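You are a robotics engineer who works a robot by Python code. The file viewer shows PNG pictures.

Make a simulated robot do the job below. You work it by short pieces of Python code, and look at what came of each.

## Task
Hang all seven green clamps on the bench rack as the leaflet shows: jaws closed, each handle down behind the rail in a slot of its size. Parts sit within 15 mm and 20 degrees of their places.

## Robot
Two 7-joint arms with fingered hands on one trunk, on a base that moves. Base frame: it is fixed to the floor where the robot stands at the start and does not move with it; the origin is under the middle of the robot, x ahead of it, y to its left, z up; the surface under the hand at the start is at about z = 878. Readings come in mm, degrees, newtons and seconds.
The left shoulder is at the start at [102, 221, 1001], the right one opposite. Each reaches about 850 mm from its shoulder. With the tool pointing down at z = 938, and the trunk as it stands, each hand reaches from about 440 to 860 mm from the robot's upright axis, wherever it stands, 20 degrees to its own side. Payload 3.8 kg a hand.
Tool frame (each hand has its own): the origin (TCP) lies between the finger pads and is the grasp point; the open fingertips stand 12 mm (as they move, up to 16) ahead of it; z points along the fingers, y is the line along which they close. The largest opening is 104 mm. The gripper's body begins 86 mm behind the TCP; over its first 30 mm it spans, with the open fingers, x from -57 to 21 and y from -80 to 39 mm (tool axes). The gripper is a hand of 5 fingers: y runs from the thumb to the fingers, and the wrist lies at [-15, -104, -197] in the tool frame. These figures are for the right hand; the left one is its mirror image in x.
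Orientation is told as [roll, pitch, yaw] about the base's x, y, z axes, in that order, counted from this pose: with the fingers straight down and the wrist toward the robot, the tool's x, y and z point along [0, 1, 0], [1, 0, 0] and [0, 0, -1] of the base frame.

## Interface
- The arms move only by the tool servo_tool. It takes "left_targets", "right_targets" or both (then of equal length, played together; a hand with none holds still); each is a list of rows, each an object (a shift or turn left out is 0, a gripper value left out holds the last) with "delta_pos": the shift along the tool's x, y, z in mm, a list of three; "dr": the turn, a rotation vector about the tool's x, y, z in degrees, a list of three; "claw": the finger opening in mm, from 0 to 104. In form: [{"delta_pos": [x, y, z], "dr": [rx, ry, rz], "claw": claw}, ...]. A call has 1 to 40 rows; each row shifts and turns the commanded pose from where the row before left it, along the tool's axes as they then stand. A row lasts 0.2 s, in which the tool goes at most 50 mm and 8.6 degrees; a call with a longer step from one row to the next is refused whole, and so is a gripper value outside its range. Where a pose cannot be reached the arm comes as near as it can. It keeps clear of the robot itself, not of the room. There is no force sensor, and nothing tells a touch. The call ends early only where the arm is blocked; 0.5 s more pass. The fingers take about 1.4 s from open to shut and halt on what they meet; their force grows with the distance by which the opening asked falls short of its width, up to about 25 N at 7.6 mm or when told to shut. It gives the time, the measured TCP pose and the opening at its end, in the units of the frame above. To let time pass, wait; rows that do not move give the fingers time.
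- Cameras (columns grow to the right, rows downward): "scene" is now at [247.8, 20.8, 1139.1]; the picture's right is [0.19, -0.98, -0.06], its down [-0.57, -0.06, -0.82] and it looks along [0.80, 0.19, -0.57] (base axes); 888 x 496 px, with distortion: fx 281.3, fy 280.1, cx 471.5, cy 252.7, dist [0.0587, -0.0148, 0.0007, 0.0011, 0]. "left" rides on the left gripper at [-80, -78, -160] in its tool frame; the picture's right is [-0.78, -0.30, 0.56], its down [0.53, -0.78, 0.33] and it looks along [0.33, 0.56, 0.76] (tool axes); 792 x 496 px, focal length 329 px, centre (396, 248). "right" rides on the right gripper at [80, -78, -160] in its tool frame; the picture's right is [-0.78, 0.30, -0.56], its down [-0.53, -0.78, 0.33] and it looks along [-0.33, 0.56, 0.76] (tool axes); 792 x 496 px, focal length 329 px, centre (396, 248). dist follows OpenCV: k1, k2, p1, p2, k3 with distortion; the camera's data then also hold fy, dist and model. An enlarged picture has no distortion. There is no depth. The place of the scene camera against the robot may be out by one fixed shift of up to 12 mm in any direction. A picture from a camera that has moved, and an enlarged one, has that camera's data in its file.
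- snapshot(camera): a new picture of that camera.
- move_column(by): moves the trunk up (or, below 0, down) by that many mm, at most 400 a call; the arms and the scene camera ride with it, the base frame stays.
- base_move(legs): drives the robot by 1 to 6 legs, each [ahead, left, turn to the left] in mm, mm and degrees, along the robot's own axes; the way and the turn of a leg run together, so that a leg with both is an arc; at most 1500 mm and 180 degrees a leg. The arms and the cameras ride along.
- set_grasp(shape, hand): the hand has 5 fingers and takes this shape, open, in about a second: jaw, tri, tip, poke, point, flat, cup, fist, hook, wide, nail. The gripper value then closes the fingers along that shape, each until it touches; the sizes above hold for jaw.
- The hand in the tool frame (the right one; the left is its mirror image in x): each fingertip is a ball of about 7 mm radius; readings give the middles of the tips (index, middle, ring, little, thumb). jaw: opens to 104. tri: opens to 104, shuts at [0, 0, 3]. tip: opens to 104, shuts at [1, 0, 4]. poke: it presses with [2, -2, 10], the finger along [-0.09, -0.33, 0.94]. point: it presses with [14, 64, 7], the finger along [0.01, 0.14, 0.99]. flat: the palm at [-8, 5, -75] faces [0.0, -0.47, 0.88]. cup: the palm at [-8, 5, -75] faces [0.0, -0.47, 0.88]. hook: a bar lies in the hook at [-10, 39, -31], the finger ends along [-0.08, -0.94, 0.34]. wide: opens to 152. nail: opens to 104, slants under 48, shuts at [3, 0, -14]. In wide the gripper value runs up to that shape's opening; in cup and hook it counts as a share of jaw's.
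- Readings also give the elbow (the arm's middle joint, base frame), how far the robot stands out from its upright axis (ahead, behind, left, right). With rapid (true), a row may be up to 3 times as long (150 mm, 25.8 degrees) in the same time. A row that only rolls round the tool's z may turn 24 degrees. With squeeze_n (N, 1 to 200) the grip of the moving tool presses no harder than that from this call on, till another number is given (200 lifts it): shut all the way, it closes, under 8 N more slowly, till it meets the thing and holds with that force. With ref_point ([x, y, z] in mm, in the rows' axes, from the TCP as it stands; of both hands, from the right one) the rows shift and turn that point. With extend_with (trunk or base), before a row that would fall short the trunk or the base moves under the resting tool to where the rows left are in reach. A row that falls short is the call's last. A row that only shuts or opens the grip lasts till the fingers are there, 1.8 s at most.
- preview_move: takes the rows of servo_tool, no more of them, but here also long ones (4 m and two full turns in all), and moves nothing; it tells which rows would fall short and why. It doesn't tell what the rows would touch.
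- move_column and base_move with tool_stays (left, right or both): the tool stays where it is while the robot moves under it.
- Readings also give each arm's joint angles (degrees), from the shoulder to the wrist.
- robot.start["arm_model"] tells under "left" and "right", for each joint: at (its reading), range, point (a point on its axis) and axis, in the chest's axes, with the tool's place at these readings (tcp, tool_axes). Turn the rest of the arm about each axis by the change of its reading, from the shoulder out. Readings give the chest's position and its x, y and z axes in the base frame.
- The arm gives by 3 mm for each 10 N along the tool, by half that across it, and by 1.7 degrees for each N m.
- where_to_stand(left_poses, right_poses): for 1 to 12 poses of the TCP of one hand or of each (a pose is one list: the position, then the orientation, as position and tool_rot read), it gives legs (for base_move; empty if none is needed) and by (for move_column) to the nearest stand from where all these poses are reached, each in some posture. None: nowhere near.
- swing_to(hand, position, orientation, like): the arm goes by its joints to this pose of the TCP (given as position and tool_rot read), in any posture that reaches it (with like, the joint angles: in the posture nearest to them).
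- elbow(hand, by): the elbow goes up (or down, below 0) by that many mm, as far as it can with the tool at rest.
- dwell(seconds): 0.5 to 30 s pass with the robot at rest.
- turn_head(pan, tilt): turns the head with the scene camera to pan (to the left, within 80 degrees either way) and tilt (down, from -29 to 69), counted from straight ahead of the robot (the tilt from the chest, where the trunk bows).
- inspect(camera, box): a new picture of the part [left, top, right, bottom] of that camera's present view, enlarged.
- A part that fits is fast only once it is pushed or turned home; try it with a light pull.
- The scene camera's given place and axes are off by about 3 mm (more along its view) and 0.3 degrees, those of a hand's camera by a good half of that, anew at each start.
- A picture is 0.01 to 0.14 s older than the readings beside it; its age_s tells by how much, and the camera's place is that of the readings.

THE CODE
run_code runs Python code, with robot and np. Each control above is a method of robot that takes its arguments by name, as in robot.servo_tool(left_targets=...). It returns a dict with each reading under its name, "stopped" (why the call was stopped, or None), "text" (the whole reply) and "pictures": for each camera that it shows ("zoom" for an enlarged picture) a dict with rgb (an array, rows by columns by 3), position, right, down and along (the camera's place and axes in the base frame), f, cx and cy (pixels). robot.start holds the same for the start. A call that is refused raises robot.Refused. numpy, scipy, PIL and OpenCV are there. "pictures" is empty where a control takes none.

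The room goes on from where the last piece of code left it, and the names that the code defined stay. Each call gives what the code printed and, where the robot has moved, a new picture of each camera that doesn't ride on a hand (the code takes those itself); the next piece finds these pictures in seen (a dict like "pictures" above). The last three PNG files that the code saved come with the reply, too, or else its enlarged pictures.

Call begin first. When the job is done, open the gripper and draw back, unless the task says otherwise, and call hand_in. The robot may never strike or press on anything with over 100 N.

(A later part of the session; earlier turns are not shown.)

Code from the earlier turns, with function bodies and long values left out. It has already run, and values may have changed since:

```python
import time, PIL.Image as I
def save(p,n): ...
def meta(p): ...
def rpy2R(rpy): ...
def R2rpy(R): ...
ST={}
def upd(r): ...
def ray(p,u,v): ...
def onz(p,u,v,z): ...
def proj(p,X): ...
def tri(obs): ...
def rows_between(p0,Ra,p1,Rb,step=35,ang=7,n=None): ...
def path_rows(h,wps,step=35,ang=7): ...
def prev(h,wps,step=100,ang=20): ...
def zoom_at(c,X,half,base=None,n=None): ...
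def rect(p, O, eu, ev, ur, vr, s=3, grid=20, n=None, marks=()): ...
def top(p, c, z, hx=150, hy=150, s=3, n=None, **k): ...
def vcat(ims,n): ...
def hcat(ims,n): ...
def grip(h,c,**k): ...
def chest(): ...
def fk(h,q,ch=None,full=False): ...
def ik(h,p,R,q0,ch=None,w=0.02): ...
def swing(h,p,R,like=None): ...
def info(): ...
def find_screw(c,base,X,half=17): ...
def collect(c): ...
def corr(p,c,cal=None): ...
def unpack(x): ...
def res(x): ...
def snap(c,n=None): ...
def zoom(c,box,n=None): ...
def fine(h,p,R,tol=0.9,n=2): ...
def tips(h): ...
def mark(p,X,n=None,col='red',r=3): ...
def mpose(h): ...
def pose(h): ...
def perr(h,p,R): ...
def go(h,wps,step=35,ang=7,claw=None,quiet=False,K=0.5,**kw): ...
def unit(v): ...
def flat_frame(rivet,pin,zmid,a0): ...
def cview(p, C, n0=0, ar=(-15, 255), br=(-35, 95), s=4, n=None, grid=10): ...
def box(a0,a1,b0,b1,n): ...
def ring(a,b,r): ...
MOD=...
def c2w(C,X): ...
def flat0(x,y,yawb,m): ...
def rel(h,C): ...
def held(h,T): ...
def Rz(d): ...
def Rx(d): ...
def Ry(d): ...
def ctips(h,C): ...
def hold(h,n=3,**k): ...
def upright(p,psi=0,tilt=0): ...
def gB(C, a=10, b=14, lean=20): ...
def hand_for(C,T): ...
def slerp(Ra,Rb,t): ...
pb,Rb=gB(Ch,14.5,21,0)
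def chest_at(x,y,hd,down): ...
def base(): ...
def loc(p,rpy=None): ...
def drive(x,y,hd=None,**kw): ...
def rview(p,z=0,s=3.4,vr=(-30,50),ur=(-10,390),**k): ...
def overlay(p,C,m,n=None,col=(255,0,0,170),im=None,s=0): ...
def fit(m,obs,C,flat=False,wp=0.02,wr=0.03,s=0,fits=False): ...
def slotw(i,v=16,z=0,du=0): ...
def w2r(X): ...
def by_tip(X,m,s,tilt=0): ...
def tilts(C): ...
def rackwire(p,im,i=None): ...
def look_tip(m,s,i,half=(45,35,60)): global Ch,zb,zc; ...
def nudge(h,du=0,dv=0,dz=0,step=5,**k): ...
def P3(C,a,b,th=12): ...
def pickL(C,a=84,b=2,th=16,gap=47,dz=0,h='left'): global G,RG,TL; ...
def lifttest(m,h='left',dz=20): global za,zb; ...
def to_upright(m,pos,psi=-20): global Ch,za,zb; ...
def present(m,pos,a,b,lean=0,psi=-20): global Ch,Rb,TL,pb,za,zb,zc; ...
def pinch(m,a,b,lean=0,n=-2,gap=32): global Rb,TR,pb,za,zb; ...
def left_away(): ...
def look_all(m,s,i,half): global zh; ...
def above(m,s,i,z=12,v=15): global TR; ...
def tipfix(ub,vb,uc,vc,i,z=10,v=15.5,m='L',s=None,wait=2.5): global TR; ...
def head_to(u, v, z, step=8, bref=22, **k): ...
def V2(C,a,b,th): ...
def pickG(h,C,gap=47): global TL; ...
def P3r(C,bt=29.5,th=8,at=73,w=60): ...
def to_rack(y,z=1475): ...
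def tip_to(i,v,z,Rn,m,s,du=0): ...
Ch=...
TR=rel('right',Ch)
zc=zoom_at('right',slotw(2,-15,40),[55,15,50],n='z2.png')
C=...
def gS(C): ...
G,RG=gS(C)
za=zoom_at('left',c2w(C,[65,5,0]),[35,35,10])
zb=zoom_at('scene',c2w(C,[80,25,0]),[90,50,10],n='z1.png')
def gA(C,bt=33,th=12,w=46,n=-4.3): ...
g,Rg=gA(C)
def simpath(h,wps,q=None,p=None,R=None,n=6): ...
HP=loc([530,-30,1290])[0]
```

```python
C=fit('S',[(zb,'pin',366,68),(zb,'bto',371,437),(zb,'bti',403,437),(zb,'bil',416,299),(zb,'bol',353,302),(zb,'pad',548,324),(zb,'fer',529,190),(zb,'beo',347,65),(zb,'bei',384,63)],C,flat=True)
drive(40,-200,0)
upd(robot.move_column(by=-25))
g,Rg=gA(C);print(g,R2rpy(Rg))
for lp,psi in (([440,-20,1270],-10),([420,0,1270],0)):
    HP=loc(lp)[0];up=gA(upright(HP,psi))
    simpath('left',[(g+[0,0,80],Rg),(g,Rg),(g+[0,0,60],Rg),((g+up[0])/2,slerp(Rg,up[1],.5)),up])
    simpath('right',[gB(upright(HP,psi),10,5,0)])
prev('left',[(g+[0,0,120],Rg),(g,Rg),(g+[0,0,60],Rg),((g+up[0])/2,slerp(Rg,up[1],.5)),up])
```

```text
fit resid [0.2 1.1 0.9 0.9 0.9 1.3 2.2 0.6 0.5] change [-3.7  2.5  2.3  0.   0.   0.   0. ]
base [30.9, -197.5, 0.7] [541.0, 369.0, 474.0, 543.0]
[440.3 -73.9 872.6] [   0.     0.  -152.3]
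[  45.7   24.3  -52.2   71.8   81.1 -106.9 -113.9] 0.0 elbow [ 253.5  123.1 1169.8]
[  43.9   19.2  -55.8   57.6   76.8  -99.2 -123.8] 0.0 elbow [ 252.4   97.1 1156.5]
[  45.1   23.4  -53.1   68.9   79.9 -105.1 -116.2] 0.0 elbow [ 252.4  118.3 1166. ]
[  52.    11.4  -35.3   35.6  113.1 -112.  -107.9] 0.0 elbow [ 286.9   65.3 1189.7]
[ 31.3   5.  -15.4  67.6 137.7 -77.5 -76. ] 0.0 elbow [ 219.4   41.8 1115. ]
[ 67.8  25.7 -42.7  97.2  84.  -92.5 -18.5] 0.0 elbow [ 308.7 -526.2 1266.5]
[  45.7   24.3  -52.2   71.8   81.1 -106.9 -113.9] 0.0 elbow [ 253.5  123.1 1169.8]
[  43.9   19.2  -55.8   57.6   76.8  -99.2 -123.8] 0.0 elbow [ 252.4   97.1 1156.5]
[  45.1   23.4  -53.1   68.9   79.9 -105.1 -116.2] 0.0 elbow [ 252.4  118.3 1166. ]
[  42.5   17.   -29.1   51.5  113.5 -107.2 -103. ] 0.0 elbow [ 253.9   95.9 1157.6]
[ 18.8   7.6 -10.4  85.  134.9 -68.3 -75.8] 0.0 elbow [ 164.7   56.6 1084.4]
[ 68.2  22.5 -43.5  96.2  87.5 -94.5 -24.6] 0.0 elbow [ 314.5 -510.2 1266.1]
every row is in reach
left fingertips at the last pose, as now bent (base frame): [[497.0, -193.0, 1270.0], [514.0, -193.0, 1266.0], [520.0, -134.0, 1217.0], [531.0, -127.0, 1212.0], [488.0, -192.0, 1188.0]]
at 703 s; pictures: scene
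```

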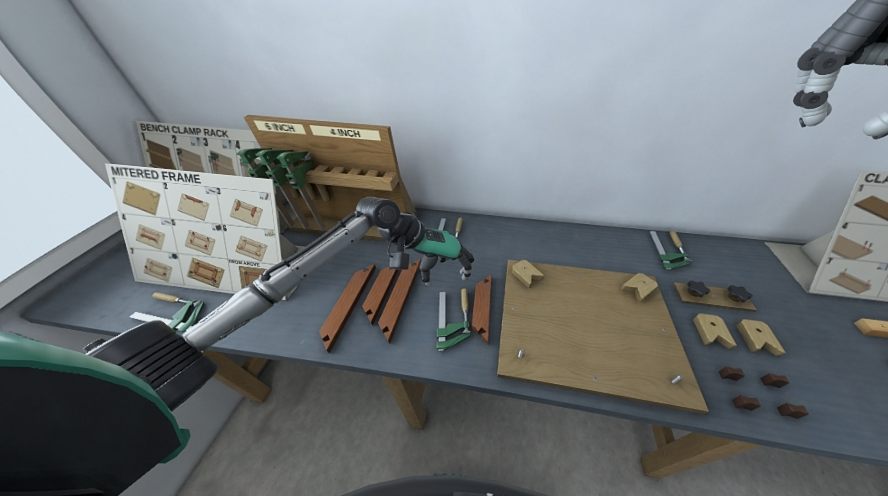

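```python
G,RG=gA(C)
go('left',[(G+[0,0,90],RG)],claw=60,quiet=True)
def descend(h,C,m,gap):
    global za,zb
    go(h,[(G+[0,0,45],RG)],step=20,claw=gap,quiet=True);go(h,[(G+[0,0,20],RG)],step=10,quiet=True);fine(h,G+[0,0,20],RG)
    go(h,[(G,RG)],step=6,quiet=True)
    if np.linalg.norm(perr(h,G,RG)[0])>1.8: go(h,[(G,RG)],step=7,quiet=True)
    print('at bottom',perr(h,G,RG)[0],ctips(h,C)[[0,1,4]])
    za=zoom_at(h,c2w(C,[40,35,0]),[45,45,10]);overlay(za,C,m,'z1.png',im=mark(za,tips(h)))
    zb=zoom_at('scene',c2w(C,[45,30,0]),[55,55,10]);overlay(zb,C,m,'z2.png',im=mark(zb,tips(h)[[0,1,4]]))
descend('left',C,'S',60)
```

```text
left fine [440.7 -73.5 892.2] [  -0.1   -0.1 -152.3] err [ 0.4  0.4 -0.4] [ 0.   0.1 -0. ] q [  46.1   22.2  -58.9   62.3   81.4  -99.6 -120.6]
at bottom [-0.2 -0.9 -0.5] [[ 2.  36.9  0.6]
 [ 6.3 53.9 -0.4]
 [77.5 30.1 -0.8]]
at 712 s; pictures: scene, z1.png, z2.png
```

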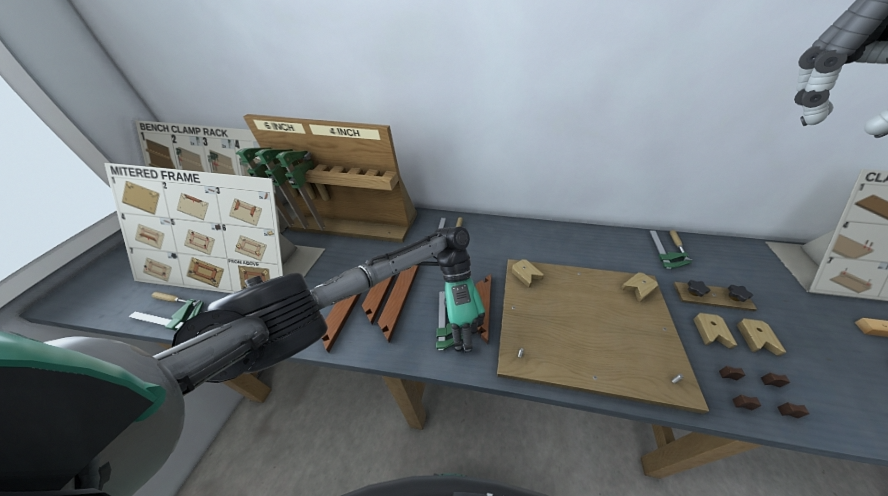

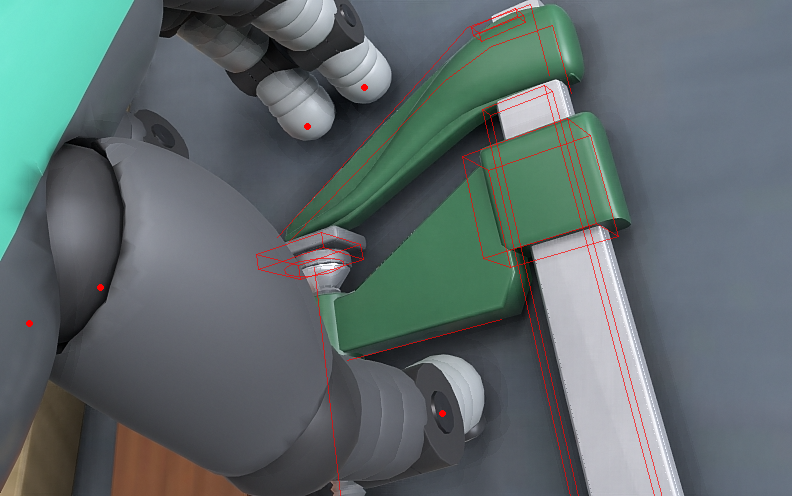

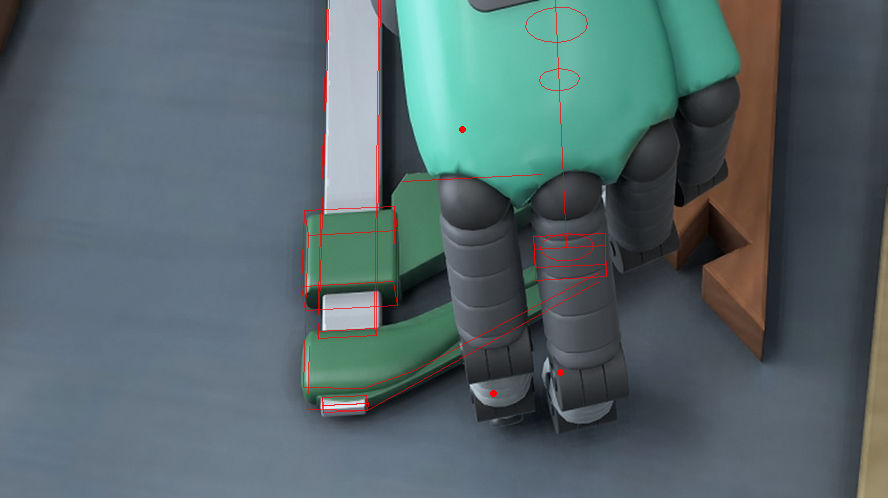

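```python
G=G-1.5*C[1][:,1]
go('left',[(G,RG)],step=2,quiet=True)
grip('left',0);hold('left',5);print(ST['left_finger_gap'],ctips('left',C)[[0,1,4]],ST['left_position'])
TL=rel('left',C)
def lift2(h,m,dz=10):
    global za,zb
    z0=zoom_at(h,c2w(held(h,TL),[45,25,0]),[50,45,10])
    go(h,[(G+[0,0,dz],RG)],step=4)
    print(ST[h+'_fingertips']);Ch=held(h,TL)
    za=zoom_at(h,c2w(Ch,[45,25,0]),[50,45,10]);hcat([overlay(z,c,m).crop((100,0,750,496)) for z,c in((z0,C),(za,Ch))],'z1.png')
    zb=zoom_at('scene',c2w(Ch,[80,30,0]),[90,90,10]);overlay(zb,Ch,m,'z2.png')
lift2('left','S')
```

```text
left gap 41.6 [[-8.1, 29.2, 4.7], [8.6, 23.4, 4.1], [24.8, -7.5, -56.0], [35.3, -7.6, -61.6], [0.7, -31.7, 3.4]]
35.1 [[13.2 32.6 -0.4]
 [21.2 50.2 -0.3]
 [69.3 31.2 -2.2]] [440.8, -72.6, 872.6]
left at [438.9 -72.8 883. ] [   0.2    0.2 -152.4] err [-1.  -0.4  0.4] [-0.1 -0.3 -0.1] gap 34.9 q [  45.4   22.   -58.9   61.7   80.6  -98.6 -121.4]
[[-9.6, 26.3, 4.0], [9.3, 22.1, 4.1], [24.8, -5.2, -65.6], [37.2, -4.9, -70.0], [0.7, -28.9, 2.2]]
at 717 s; pictures: scene, z1.png, z2.png
```

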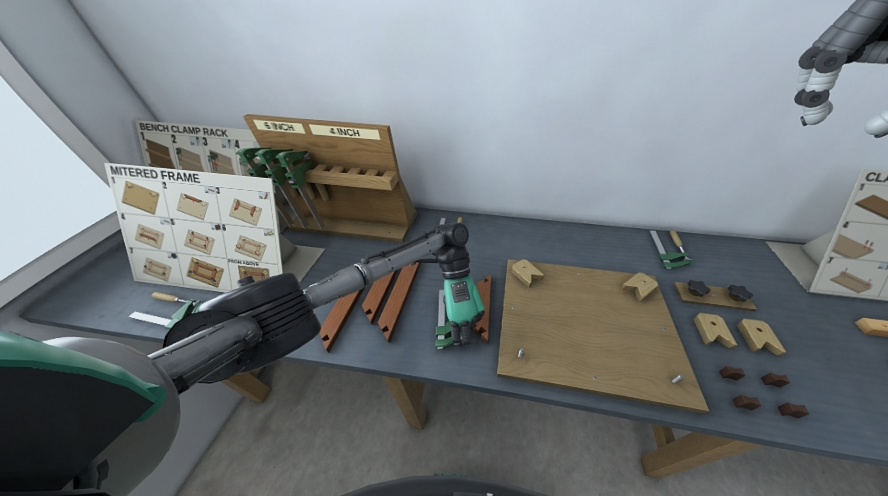

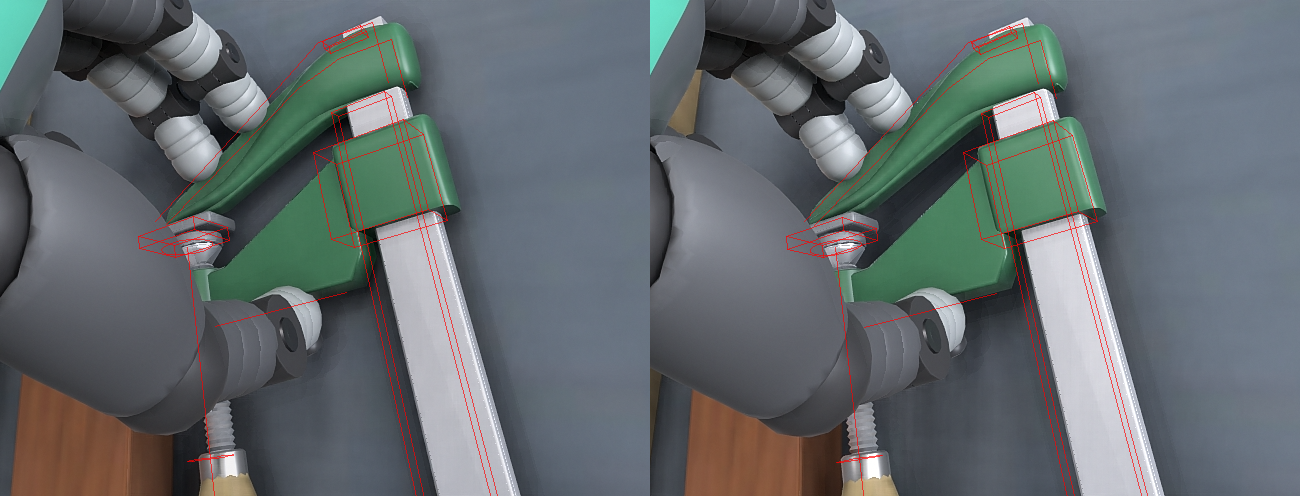

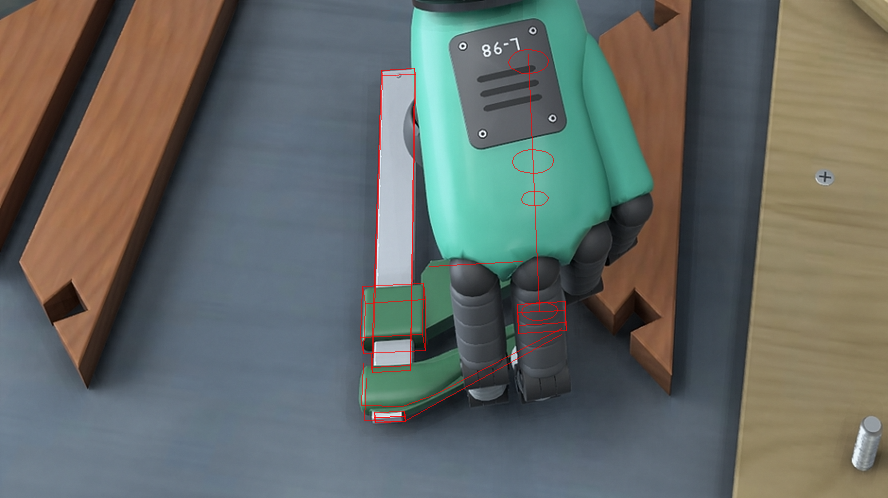

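```python
def upS(lp=[425,0,1270],psi=0):
    global HP,zb,za,Ch
    HP=loc(lp)[0];up=hand_for(upright(HP,psi),TL)
    go('left',[(G+[0,0,45],RG),((G+up[0])/2,slerp(RG,up[1],.5)),up],step=28,ang=6.5)
    print(ST['left_finger_gap'],ST['left_fingertips'],ST['left_elbow'])
    upd(robot.turn_head(pan=0,tilt=25))
    Ch=held('left',TL)
    zb=zoom_at('scene',c2w(Ch,[80,30,0]),[45,25,95]);overlay(zb,Ch,'S','z1.png')
    za=zoom_at('left',c2w(Ch,[70,20,0]),[45,10,90]);overlay(za,Ch,'S','z2.png')
upS()
```

```text
left at [ 498.3 -188.7 1229.2] [-90.2 -78.1   0.1] err [-0.8 -0.3  0.5] [ 0.1 -0.1 -0. ] gap 33.4 q [ 20.3  11.7 -15.   84.3 140.9 -65.9 -79.2]
33.4 [[-9.6, 26.3, 4.0], [9.3, 22.1, 4.1], [24.8, -5.2, -65.6], [37.5, -4.8, -71.7], [0.7, -28.9, 2.2]] [171.6, 74.1, 1089.7]
at 722 s; pictures: scene, z1.png, z2.png
```

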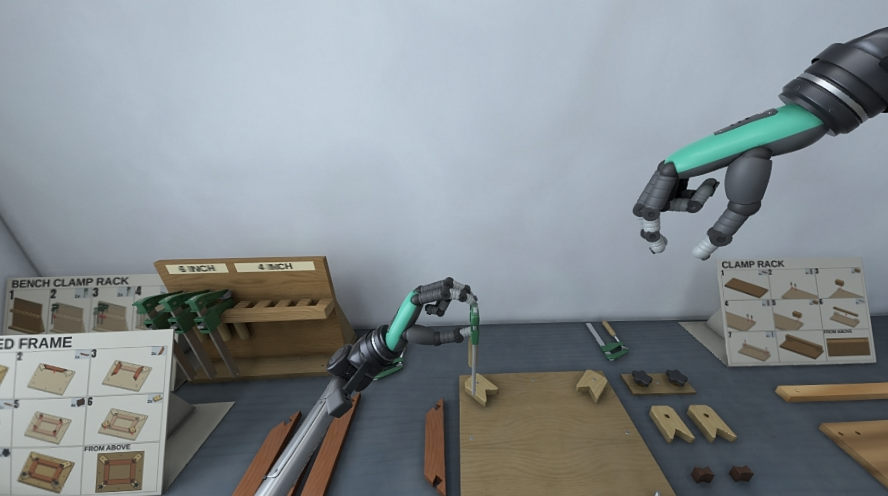

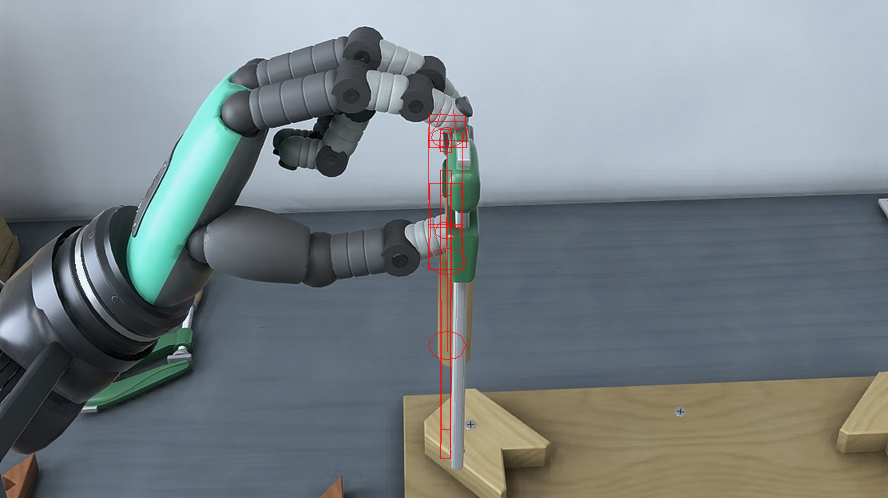

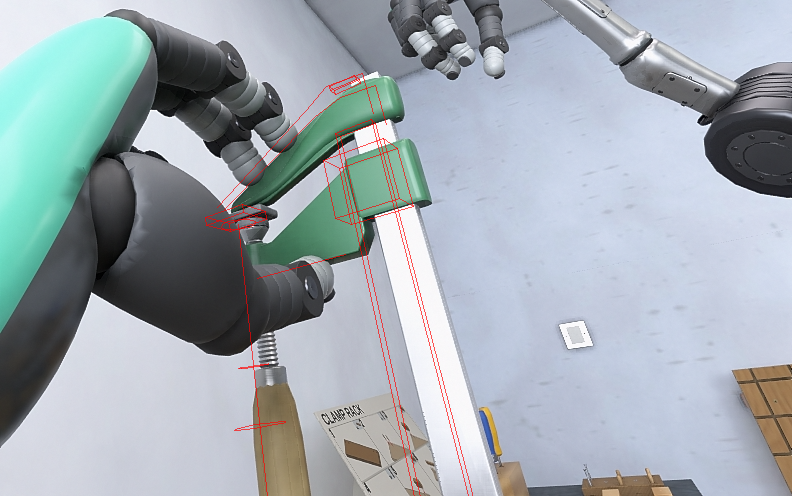

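```python
MOD['S']['kp'].update(bem=(159.5,-7.3,0),bolm=(52,-11.3,0))
Ch=fit('S',[(zb,'top',463,157),(zb,'bem',457,468),(zb,'bolm',463,281),(zb,'tip',455,354),(za,'bto',377,73),(za,'bil',361,217),(za,'biu',347,162),(za,'bol',424,205),(za,'bou',406,141),(za,'fer',270,377)],Ch)
TL=rel('left',Ch);print(ctips('left',Ch)[[0,1,4]])
def presentS(a=10,b=5):
    global pb,Rb,za,zb,zc
    pb,Rb=gB(Ch,a,b,0);print(R2rpy(Rb))
    go('right',[(pb+[-10,-70,100],Rb),(pb-Rb[:,2]*55,Rb)],claw=27)
    zb=zoom_at('scene',c2w(Ch,[40,20,0]),[40,25,95]);overlay(zb,Ch,'S','z1.png')
    zc=zoom_at('right',c2w(Ch,[45,20,0]),[45,20,60]);overlay(zc,Ch,'S','z2.png')
    za=zoom_at('left',c2w(Ch,[20,20,0]),[45,10,60]);overlay(za,Ch,'S','z3.png')
presentS()
```

```text
fit resid [1.4 0.5 1.3 0.4 1.7 0.8 0.2 1.2 1.  1.2] change [-7.1 -5.9 -1.3  0.2 -1.5  1.7  0. ]
[[13.4 40.3 -5.5]
 [21.9 57.6 -4.7]
 [69.5 37.5 -6.9]]
[-1.5 -0.3 91.8]
right at [ 456.9 -197.3 1316.7] [-1.8 -0.6 91.8] err [-1.2  2.1  2.6] [ 0.3 -0.3  0. ] gap 24.0 q [ 78.   23.9 -45.7  94.2  95.2 -94.7 -23.6]
at 725 s; pictures: scene, z1.png, z2.png, z3.png
```

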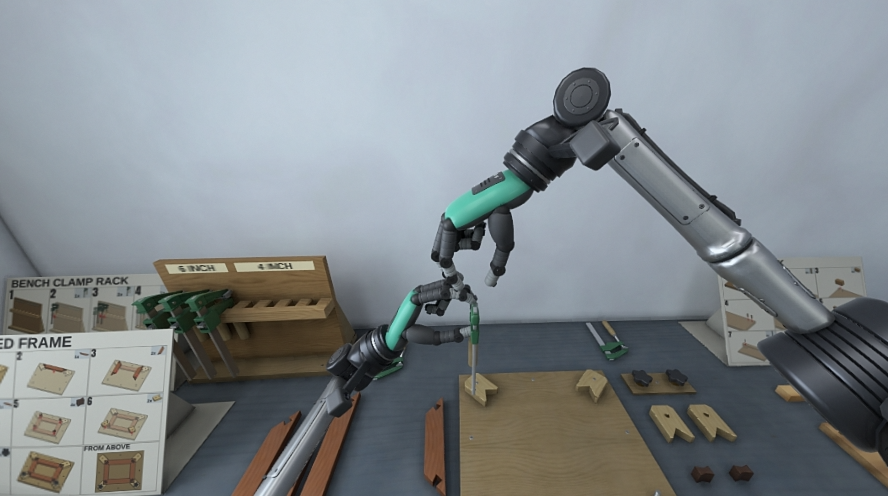

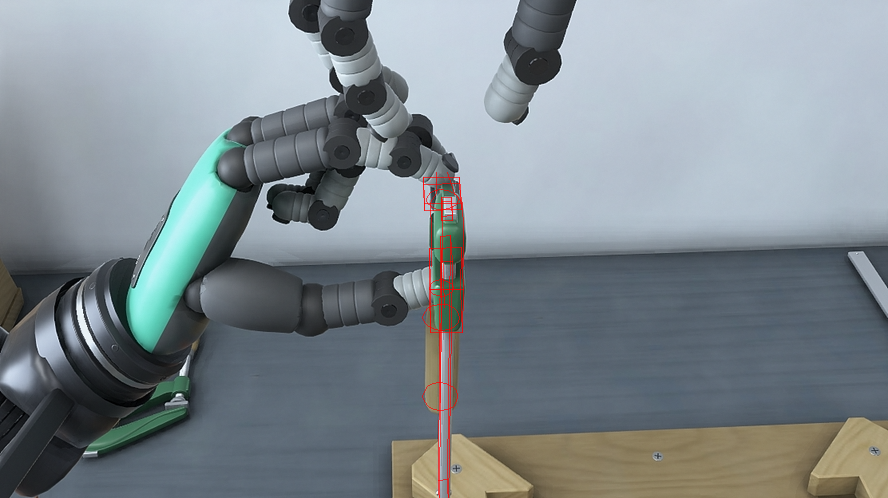

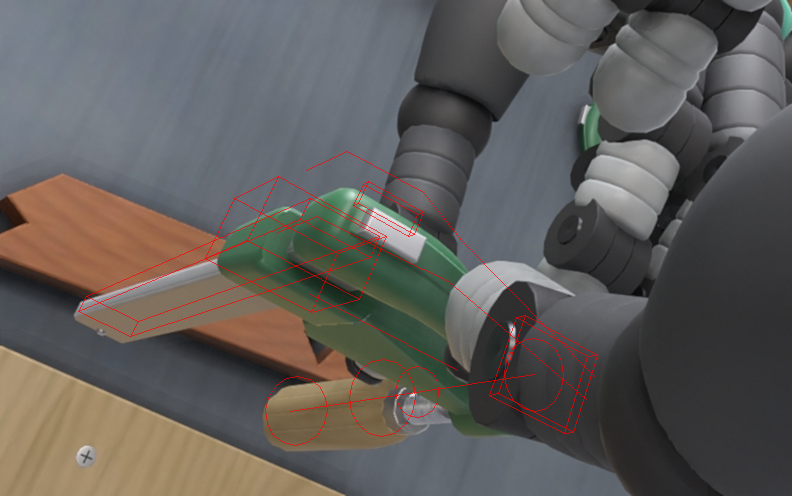

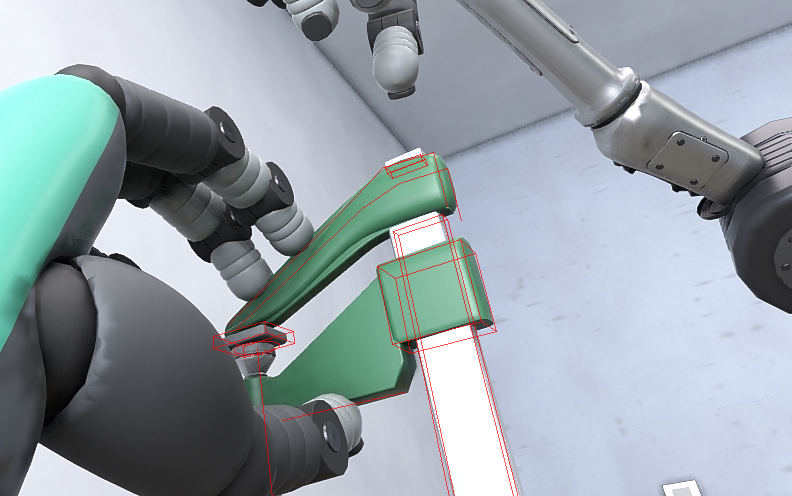

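```python
def pinchS(a=10,b=9,n=0,gap=27):
    global pb,Rb,za,zb,zc,TR
    pb,Rb=gB(Ch,a,b,0);pb=pb+n*Ch[1][:,2]
    go('right',[(pb-Rb[:,2]*25,Rb)],step=15,claw=gap,quiet=True);go('right',[(pb,Rb)],step=8,quiet=True);fine('right',pb,Rb,tol=1.3,n=1)
    print(ctips('right',Ch)[[0,1,4]])
    grip('right',0);hold('right',4);print(ST['right_finger_gap'],ctips('right',Ch)[[0,1,4]])
    TR=rel('right',Ch)
    zb=zoom_at('scene',c2w(Ch,[20,15,0]),[35,25,60]);overlay(zb,Ch,'S','z1.png')
    zc=zoom_at('right',c2w(Ch,[30,15,0]),[40,20,50]);overlay(zc,Ch,'S','z2.png')
    za=zoom_at('left',c2w(Ch,[15,20,0]),[40,10,45]);overlay(za,Ch,'S','z3.png')
pinchS(9.5,9,0.5)
```

```text
right fine [ 462.6 -199.9 1259.9] [-1.6  0.  91.8] err [-1.  -0.4  0.2] [-0.3 -0.1  0. ] q [ 71.2  26.5 -47.6  97.5  91.8 -90.9 -26.6]
[[ 13.2  -0.6 -19.2]
 [ 13.9  16.9 -20.5]
 [ 12.4   8.1  22.2]]
right gap 2.1 [[10.1, 9.0, 4.9], [-7.3, 9.8, 2.5], [-25.6, -7.3, -59.6], [-36.0, -8.0, -65.2], [0.8, -10.9, 3.3]]
1.8 [[14.3 -1.6 -8.3]
 [11.9 15.8 -9.1]
 [12.7  7.7 11.6]]
at 730 s; pictures: scene, z1.png, z2.png, z3.png
```

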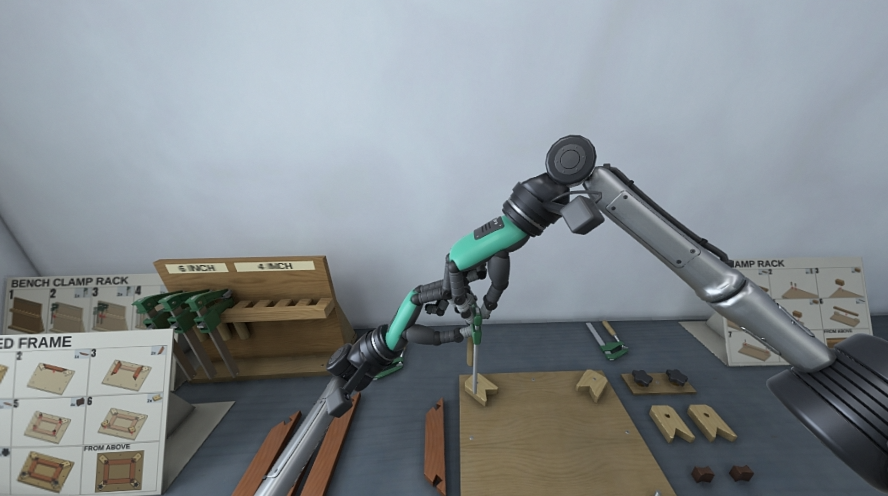

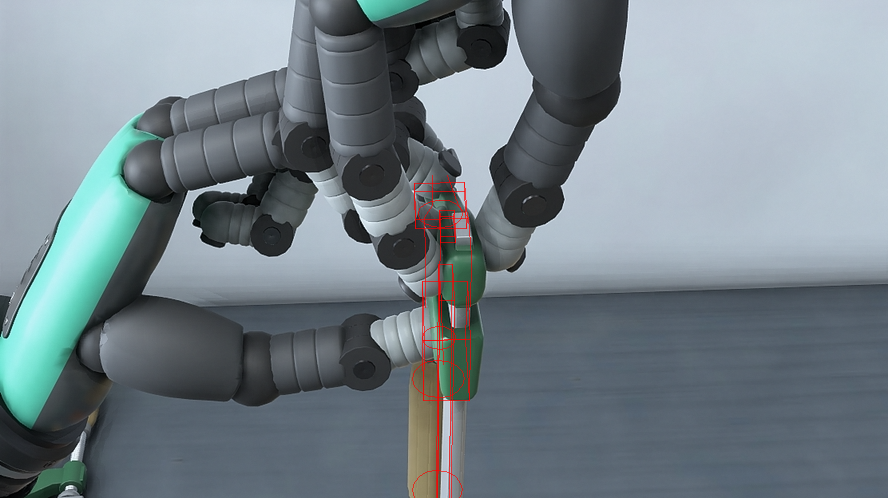

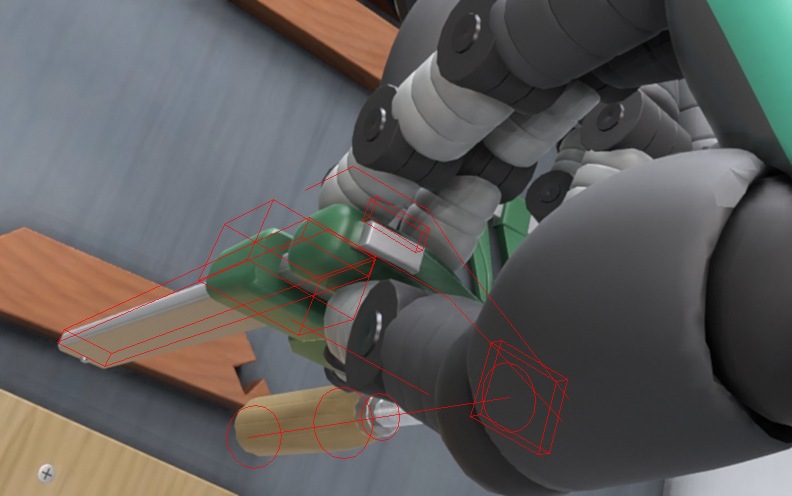

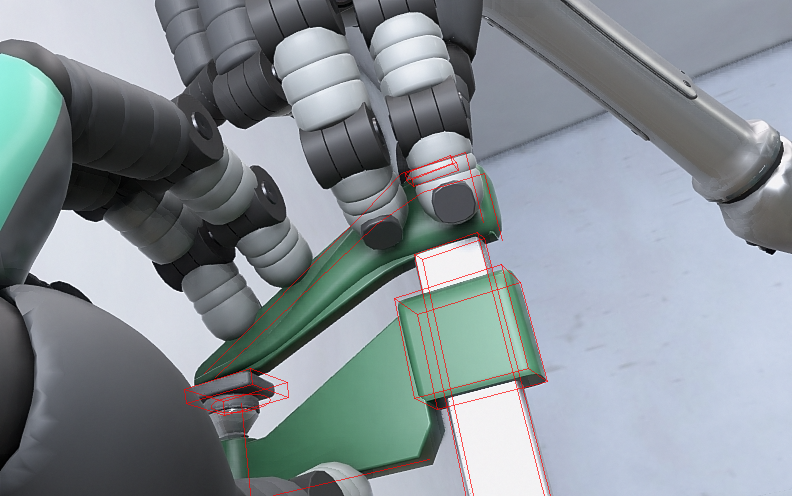

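```python
grip('left',52);hold('left',4);print(ctips('left',Ch)[[0,1,4]]);print(ST['right_finger_gap'],ctips('right',Ch)[[0,1,4]])
zb=zoom_at('scene',c2w(Ch,[70,20,0]),[40,25,100]);overlay(zb,Ch,'S','z1.png')
za=zoom_at('left',c2w(Ch,[50,20,0]),[45,10,80]);overlay(za,Ch,'S','z2.png');
```

```text
left gap 52.8 [[-8.3, 32.3, 4.3], [8.5, 33.0, 4.1], [25.1, -6.5, -58.6], [36.1, -8.3, -63.0], [0.0, -35.2, 2.3]]
[[ 7.9 42.9 -5.1]
 [11.1 59.4 -4.8]
 [75.5 35.3 -6.8]]
0.1 [[ 15.2  -1.3  -6.8]
 [ 14.6  13.2 -10.6]
 [ 12.8  11.5   9.7]]
at 733 s; pictures: scene, z1.png, z2.png
```

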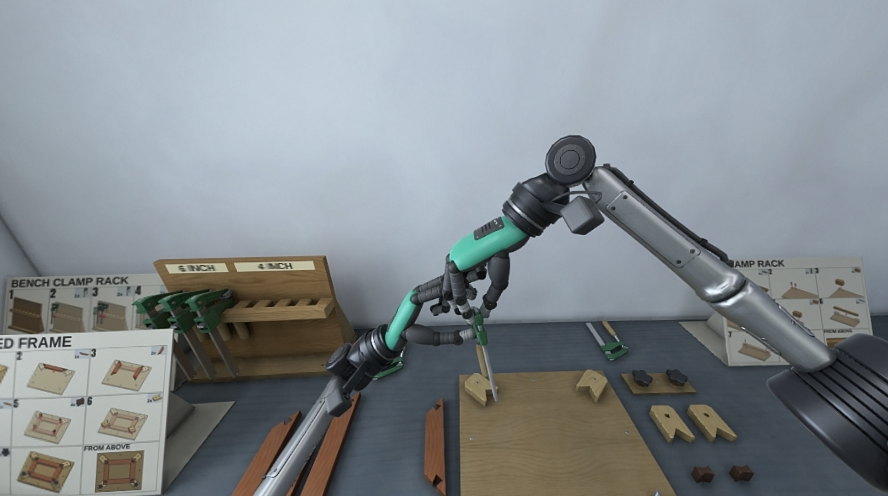

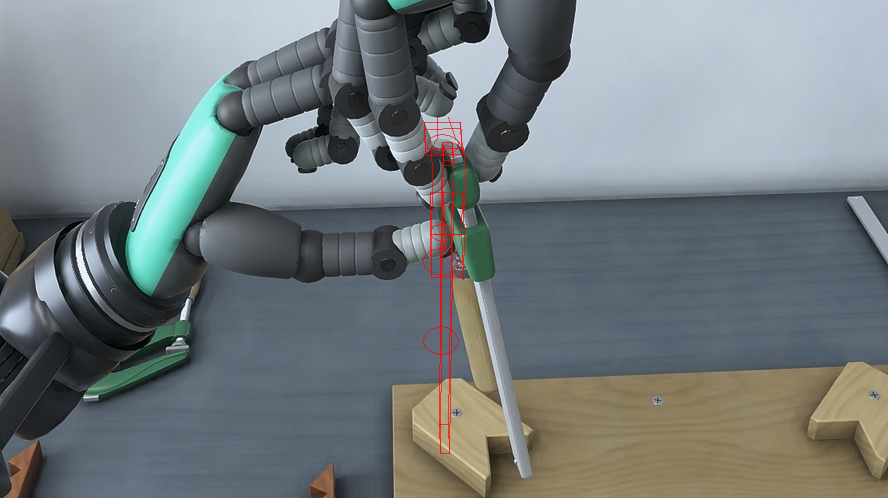

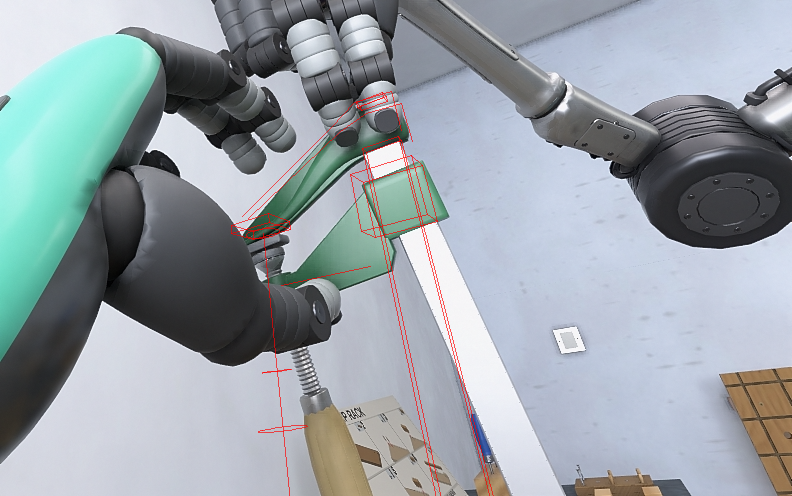

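```python
z0=zoom('right',[290,230,430,360]);s0=zoom_at('scene',c2w(Ch,[20,10,0]),[25,25,40]);print(ST['right_fingertips'])
upd(robot.dwell(seconds=1.0))
z1=zoom('right',[290,230,430,360]);s1=zoom_at('scene',c2w(Ch,[20,10,0]),[25,25,40]);print(ST['right_fingertips'])
hcat([I.fromarray(z['rgb']).crop((100,0,700,496)) for z in(z0,z1)],'z1.png')
hcat([I.fromarray(z['rgb']).crop((200,0,750,496)) for z in(s0,s1)],'z2.png')
```

```text
[[9.8, 7.5, 5.8], [-4.7, 11.3, 5.2], [-25.5, -3.5, -65.0], [-37.4, -6.7, -71.0], [-3.0, -9.0, 3.4]]
[[9.8, 7.5, 5.8], [-4.7, 10.1, 3.6], [-25.5, -3.5, -65.0], [-37.4, -6.7, -71.0], [-1.7, -9.5, 2.4]]
at 734 s; pictures: scene, z1.png, z2.png
```

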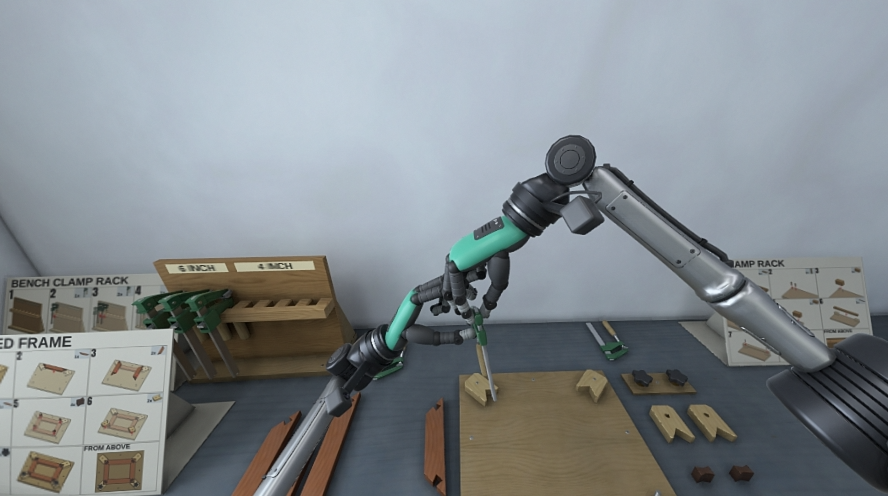

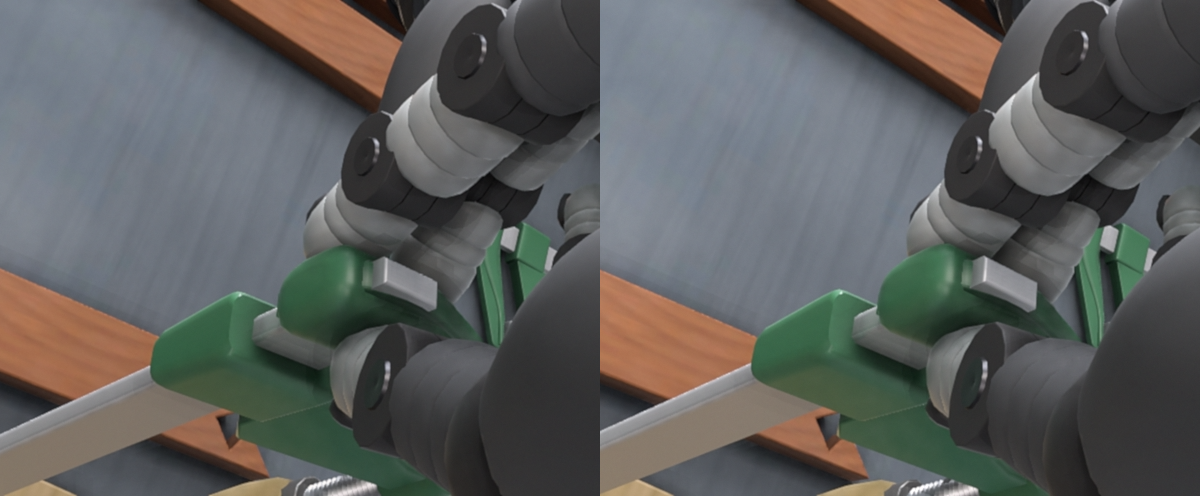

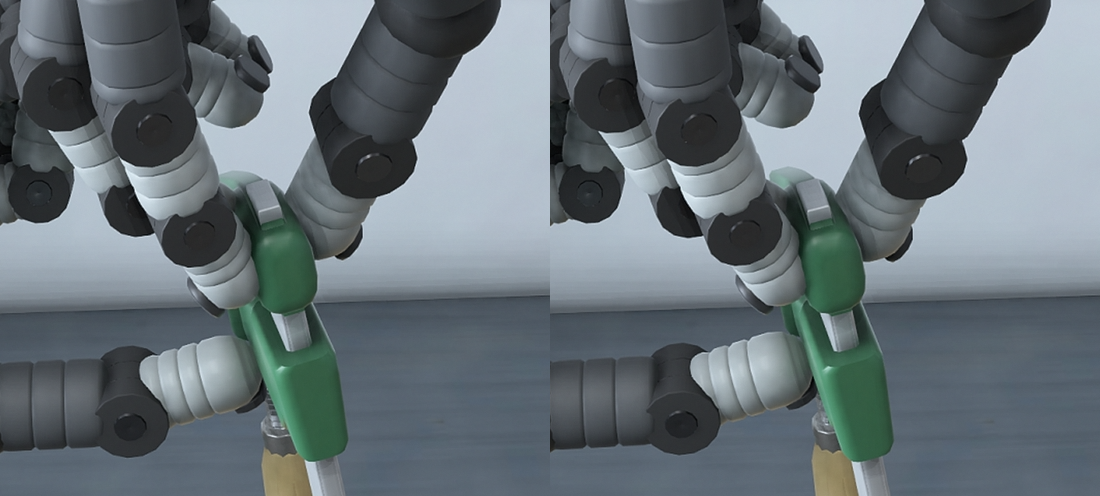

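```python
p,R=pose('left')
go('left',[(p-R[:,2]*12,R)],step=2,quiet=True)
zb=zoom_at('scene',c2w(Ch,[120,20,0]),[40,25,150],n='z1.png')
go('left',[(p-R[:,2]*50,R)],step=12,quiet=True)
print(ST['right_finger_gap'],ST['right_fingertips'])
zb=zoom_at('scene',c2w(Ch,[120,20,0]),[40,25,150],n='z2.png')
zc=zoom('right',[255,230,420,400],'z3.png')
```

```text
1.9 [[12.1, 10.5, 4.5], [-10.2, 10.8, 4.2], [-25.5, -3.5, -65.0], [-37.4, -6.7, -71.0], [1.8, -10.0, 3.2]]
at 738 s; pictures: scene, z1.png, z2.png, z3.png
```

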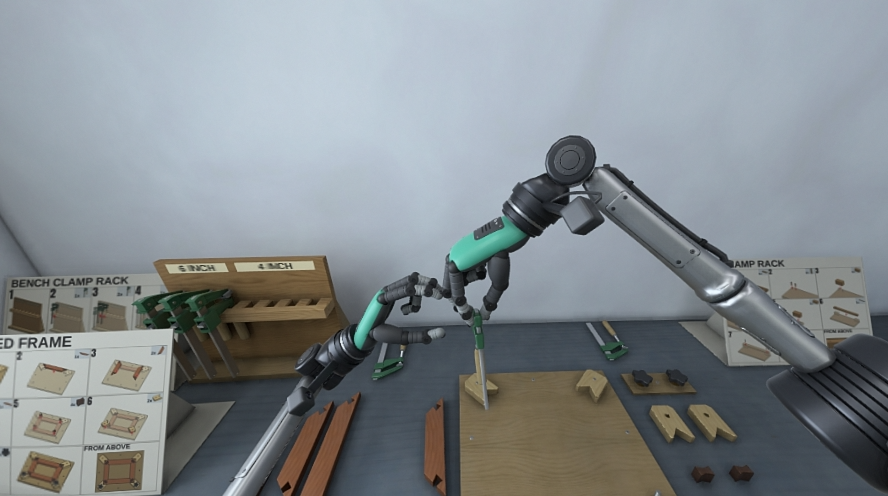

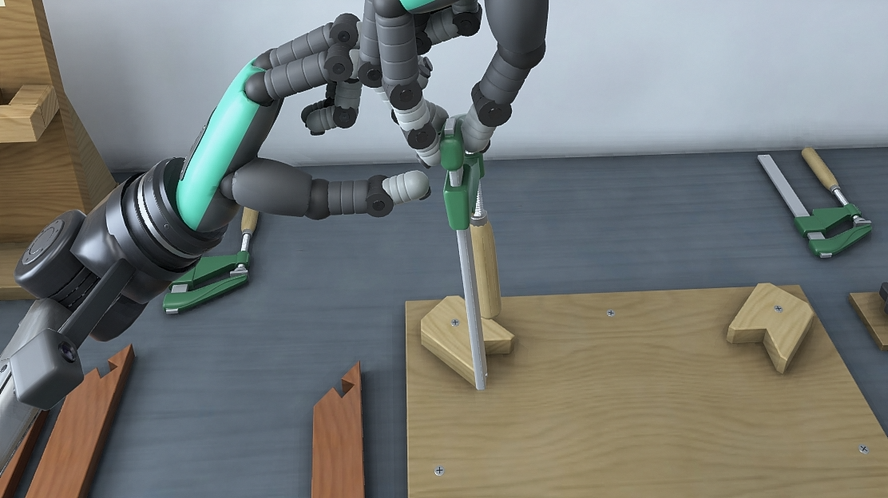

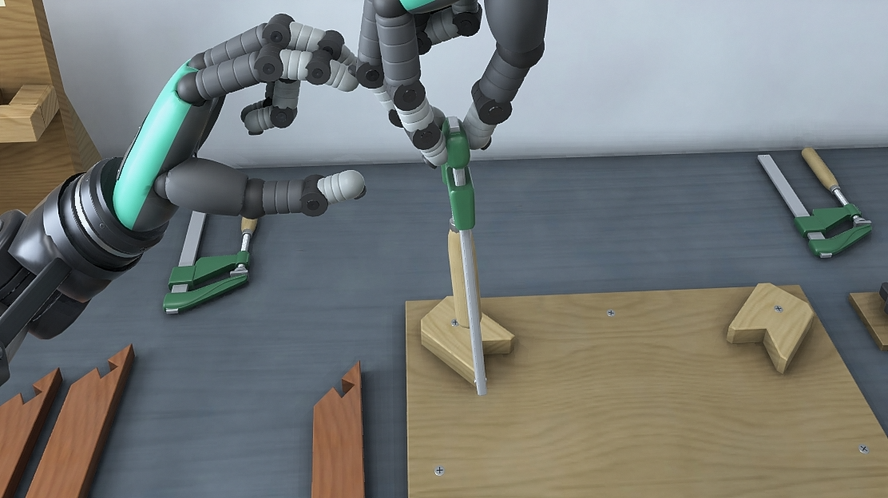

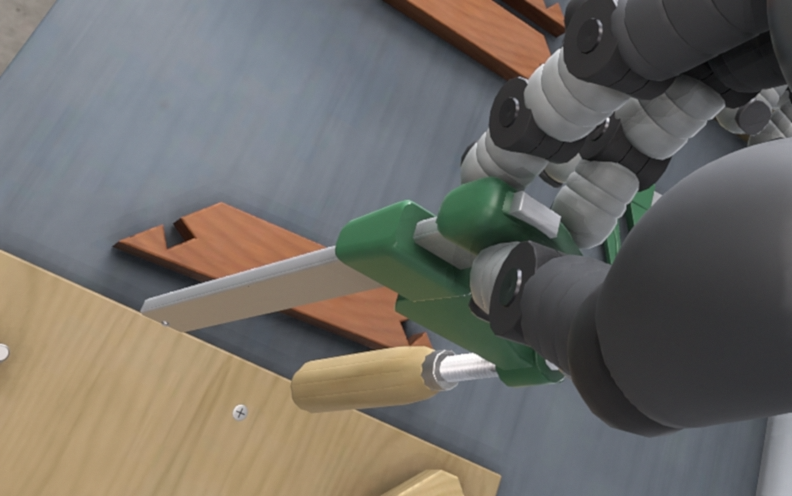

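```python
info()
```

```text
robot x, y, heading [37.4, -197.9, 0.7]
trunk travel left (down, up) [-419.0, 37.0]
chest position [7.6, -198.9, 1348.8]
chest axes [[1.0, 0.008, -0.005], [-0.008, 1.0, 0.0], [0.005, 0.0001, 1.0]]
stands out [532.0, 369.0, 356.0, 409.0]
left_position [501.2, -138.3, 1227.6]
left_tool_rot [-90.2, -78.1, 0.1]
left_joint angles [20.0, 15.3, -10.5, 83.4, 142.9, -70.4, -76.6]
left_elbow [168.2, 93.9, 1090.8]
right_position [462.5, -199.8, 1259.6]
right_tool_rot [-1.5, -0.1, 91.8]
right_joint angles [71.2, 26.5, -47.6, 97.5, 91.8, -90.9, -26.7]
right_elbow [311.4, -533.3, 1278.2]
at 738 s; pictures: none, as the robot has not moved
```

```python
print(MOD['S']['kp'])
p=snap('scene');Ch=held('right',TR);overlay(p,Ch,'S','z1.png')
zb=zoom_at('scene',c2w(Ch,[80,30,0]),[45,25,95]);overlay(zb,Ch,'S','z2.png')
```

```text
{'pin': (156, 0, -3), 'pin2': (156, 0, 3), 'beo': (159.5, -7.3, -2), 'bei': (159.5, 7.3, -2), 'beo2': (159.5, -7.3, 2), 'bto': (0, -5.5, -2), 'bti': (0, 5.5, -2), 'top': (0, 0, 0), 'bil': (51.5, 12, -6), 'biu': (30.7, 12.5, -6), 'bol': (51.5, -10.7, -5.5), 'bou': (30.7, -10.5, -5.5), 'bil2': (51.5, 12, 6), 'biu2': (30.7, 12.5, 6), 'bol2': (51.5, -10.7, 5.5), 'bou2': (30.7, -10.5, 5.5), 'armlow': (62.7, 14.7, -4.5), 'fer': (95.4, 57, 0), 'tip': (165, 57, 0), 'pad': (38.3, 58, -8), 'pad2': (38.3, 58, 8), 'swivel': (41, 57, 0), 'bem': (159.5, -7.3, 0), 'bolm': (52, -11.3, 0)}
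at 738 s; pictures: z1.png, z2.png
```

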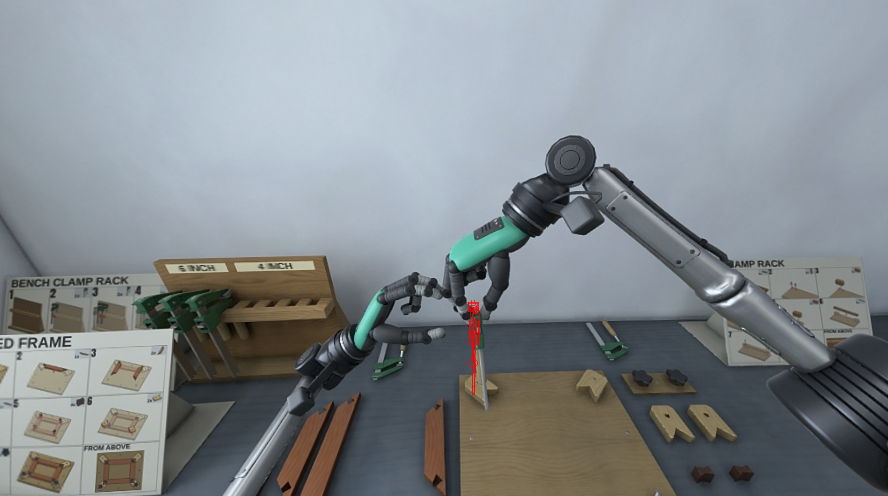

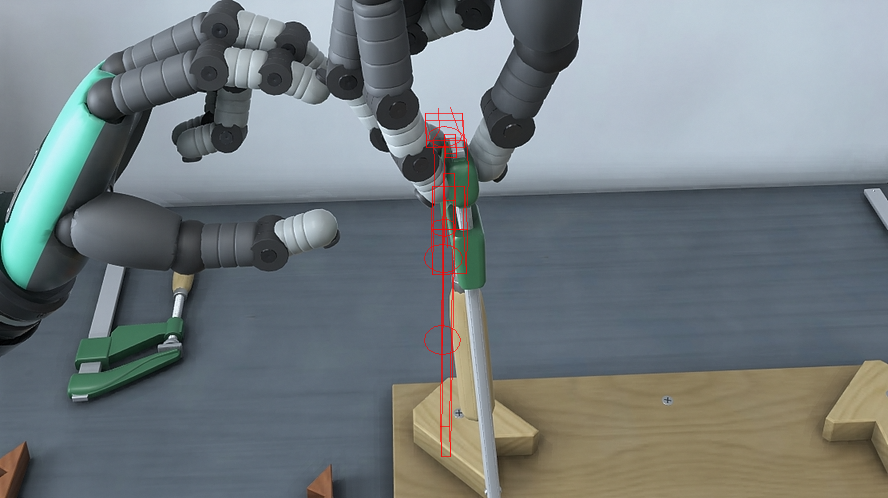

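```python
p,R=pose('left');print(p,R)
wps=[(p-R[:,2]*60+[-20,0,0],R),loc([360,150,1215],[-85,10,-10])]
print(prev('left',wps))
```

```text
[ 500.  -138.4 1228.2] [[ 1.   0.2 -0. ]
 [-0.   0.  -1. ]
 [-0.2  1.   0. ]]
every row is in reach
left fingertips at the last pose, as now bent (base frame): [[427.0, -54.0, 1218.0], [425.0, -52.0, 1200.0], [394.0, 15.0, 1197.0], [391.0, 22.0, 1186.0], [361.0, -41.0, 1221.0]]
{'stopped': None, 'text': 'every row is in reach\nleft fingertips at the last pose, as now bent (base frame): [[427.0, -54.0, 1218.0], [425.0, -52.0, 1200.0], [394.0, 15.0, 1197.0], [391.0, 22.0, 1186.0], [361.0, -41.0, 1221.0]]', 'every row is in reach': '', 'left fingertips at the last pose, as now bent (base frame)': [[427.0, -54.0, 1218.0], [425.0, -52.0, 1200.0], [394.0, 15.0, 1197.0], [391.0, 22.0, 1186.0], [361.0, -41.0, 1221.0]], 'pictures': {}}
at 738 s; pictures: scene
```

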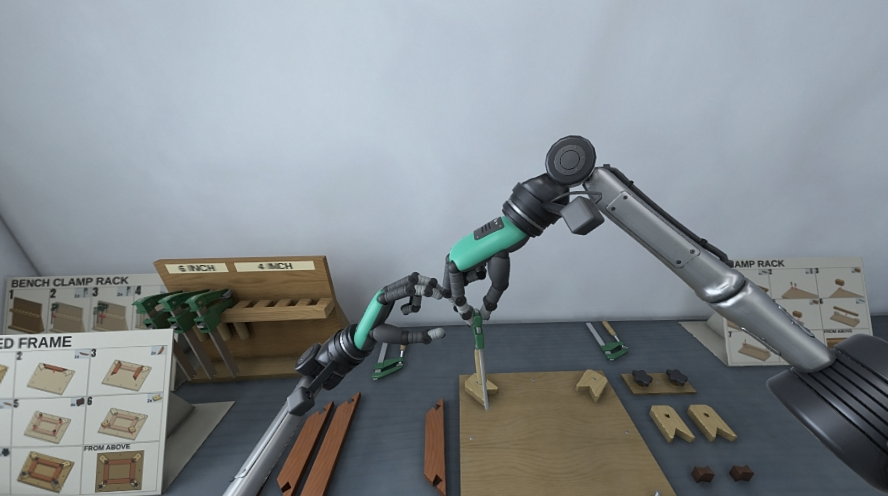

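```python
go('left',wps,step=30)
print(ST['left_elbow'],ST['stands out'])
go('right',[loc([440,-70,1400],[0,0,68])],step=15,ang=3)
upd(robot.dwell(seconds=1.5))
Ch=held('right',TR)
zb=zoom_at('scene',c2w(Ch,[80,30,0]),[45,25,110]);overlay(zb,Ch,'S','z1.png')
zc=zoom_at('right',c2w(Ch,[80,30,0]),[45,25,110]);overlay(zc,Ch,'S','z2.png')
```

```text
left at [ 396.3  -44.  1214.9] [-85.4   9.8  -9.3] err [ 0.8 -0.5 -0.1] [-0.4 -0.1  0.1] gap 52.0 q [-27.3  68.5  14.5 126.1 140.1 -36.3  18. ]
[21.5, 298.7, 1249.9] [487.0, 369.0, 572.0, 410.0]
right at [ 478.9 -263.6 1396.9] [ 0.1  0.1 68.6] err [ 0.7 -1.1 -3.1] [-0.1  0.1 -0.1] gap 1.8 q [  86.7   29.3  -41.1   91.1   92.5 -100.5   -6.4]
at 746 s; pictures: scene, z1.png, z2.png
```

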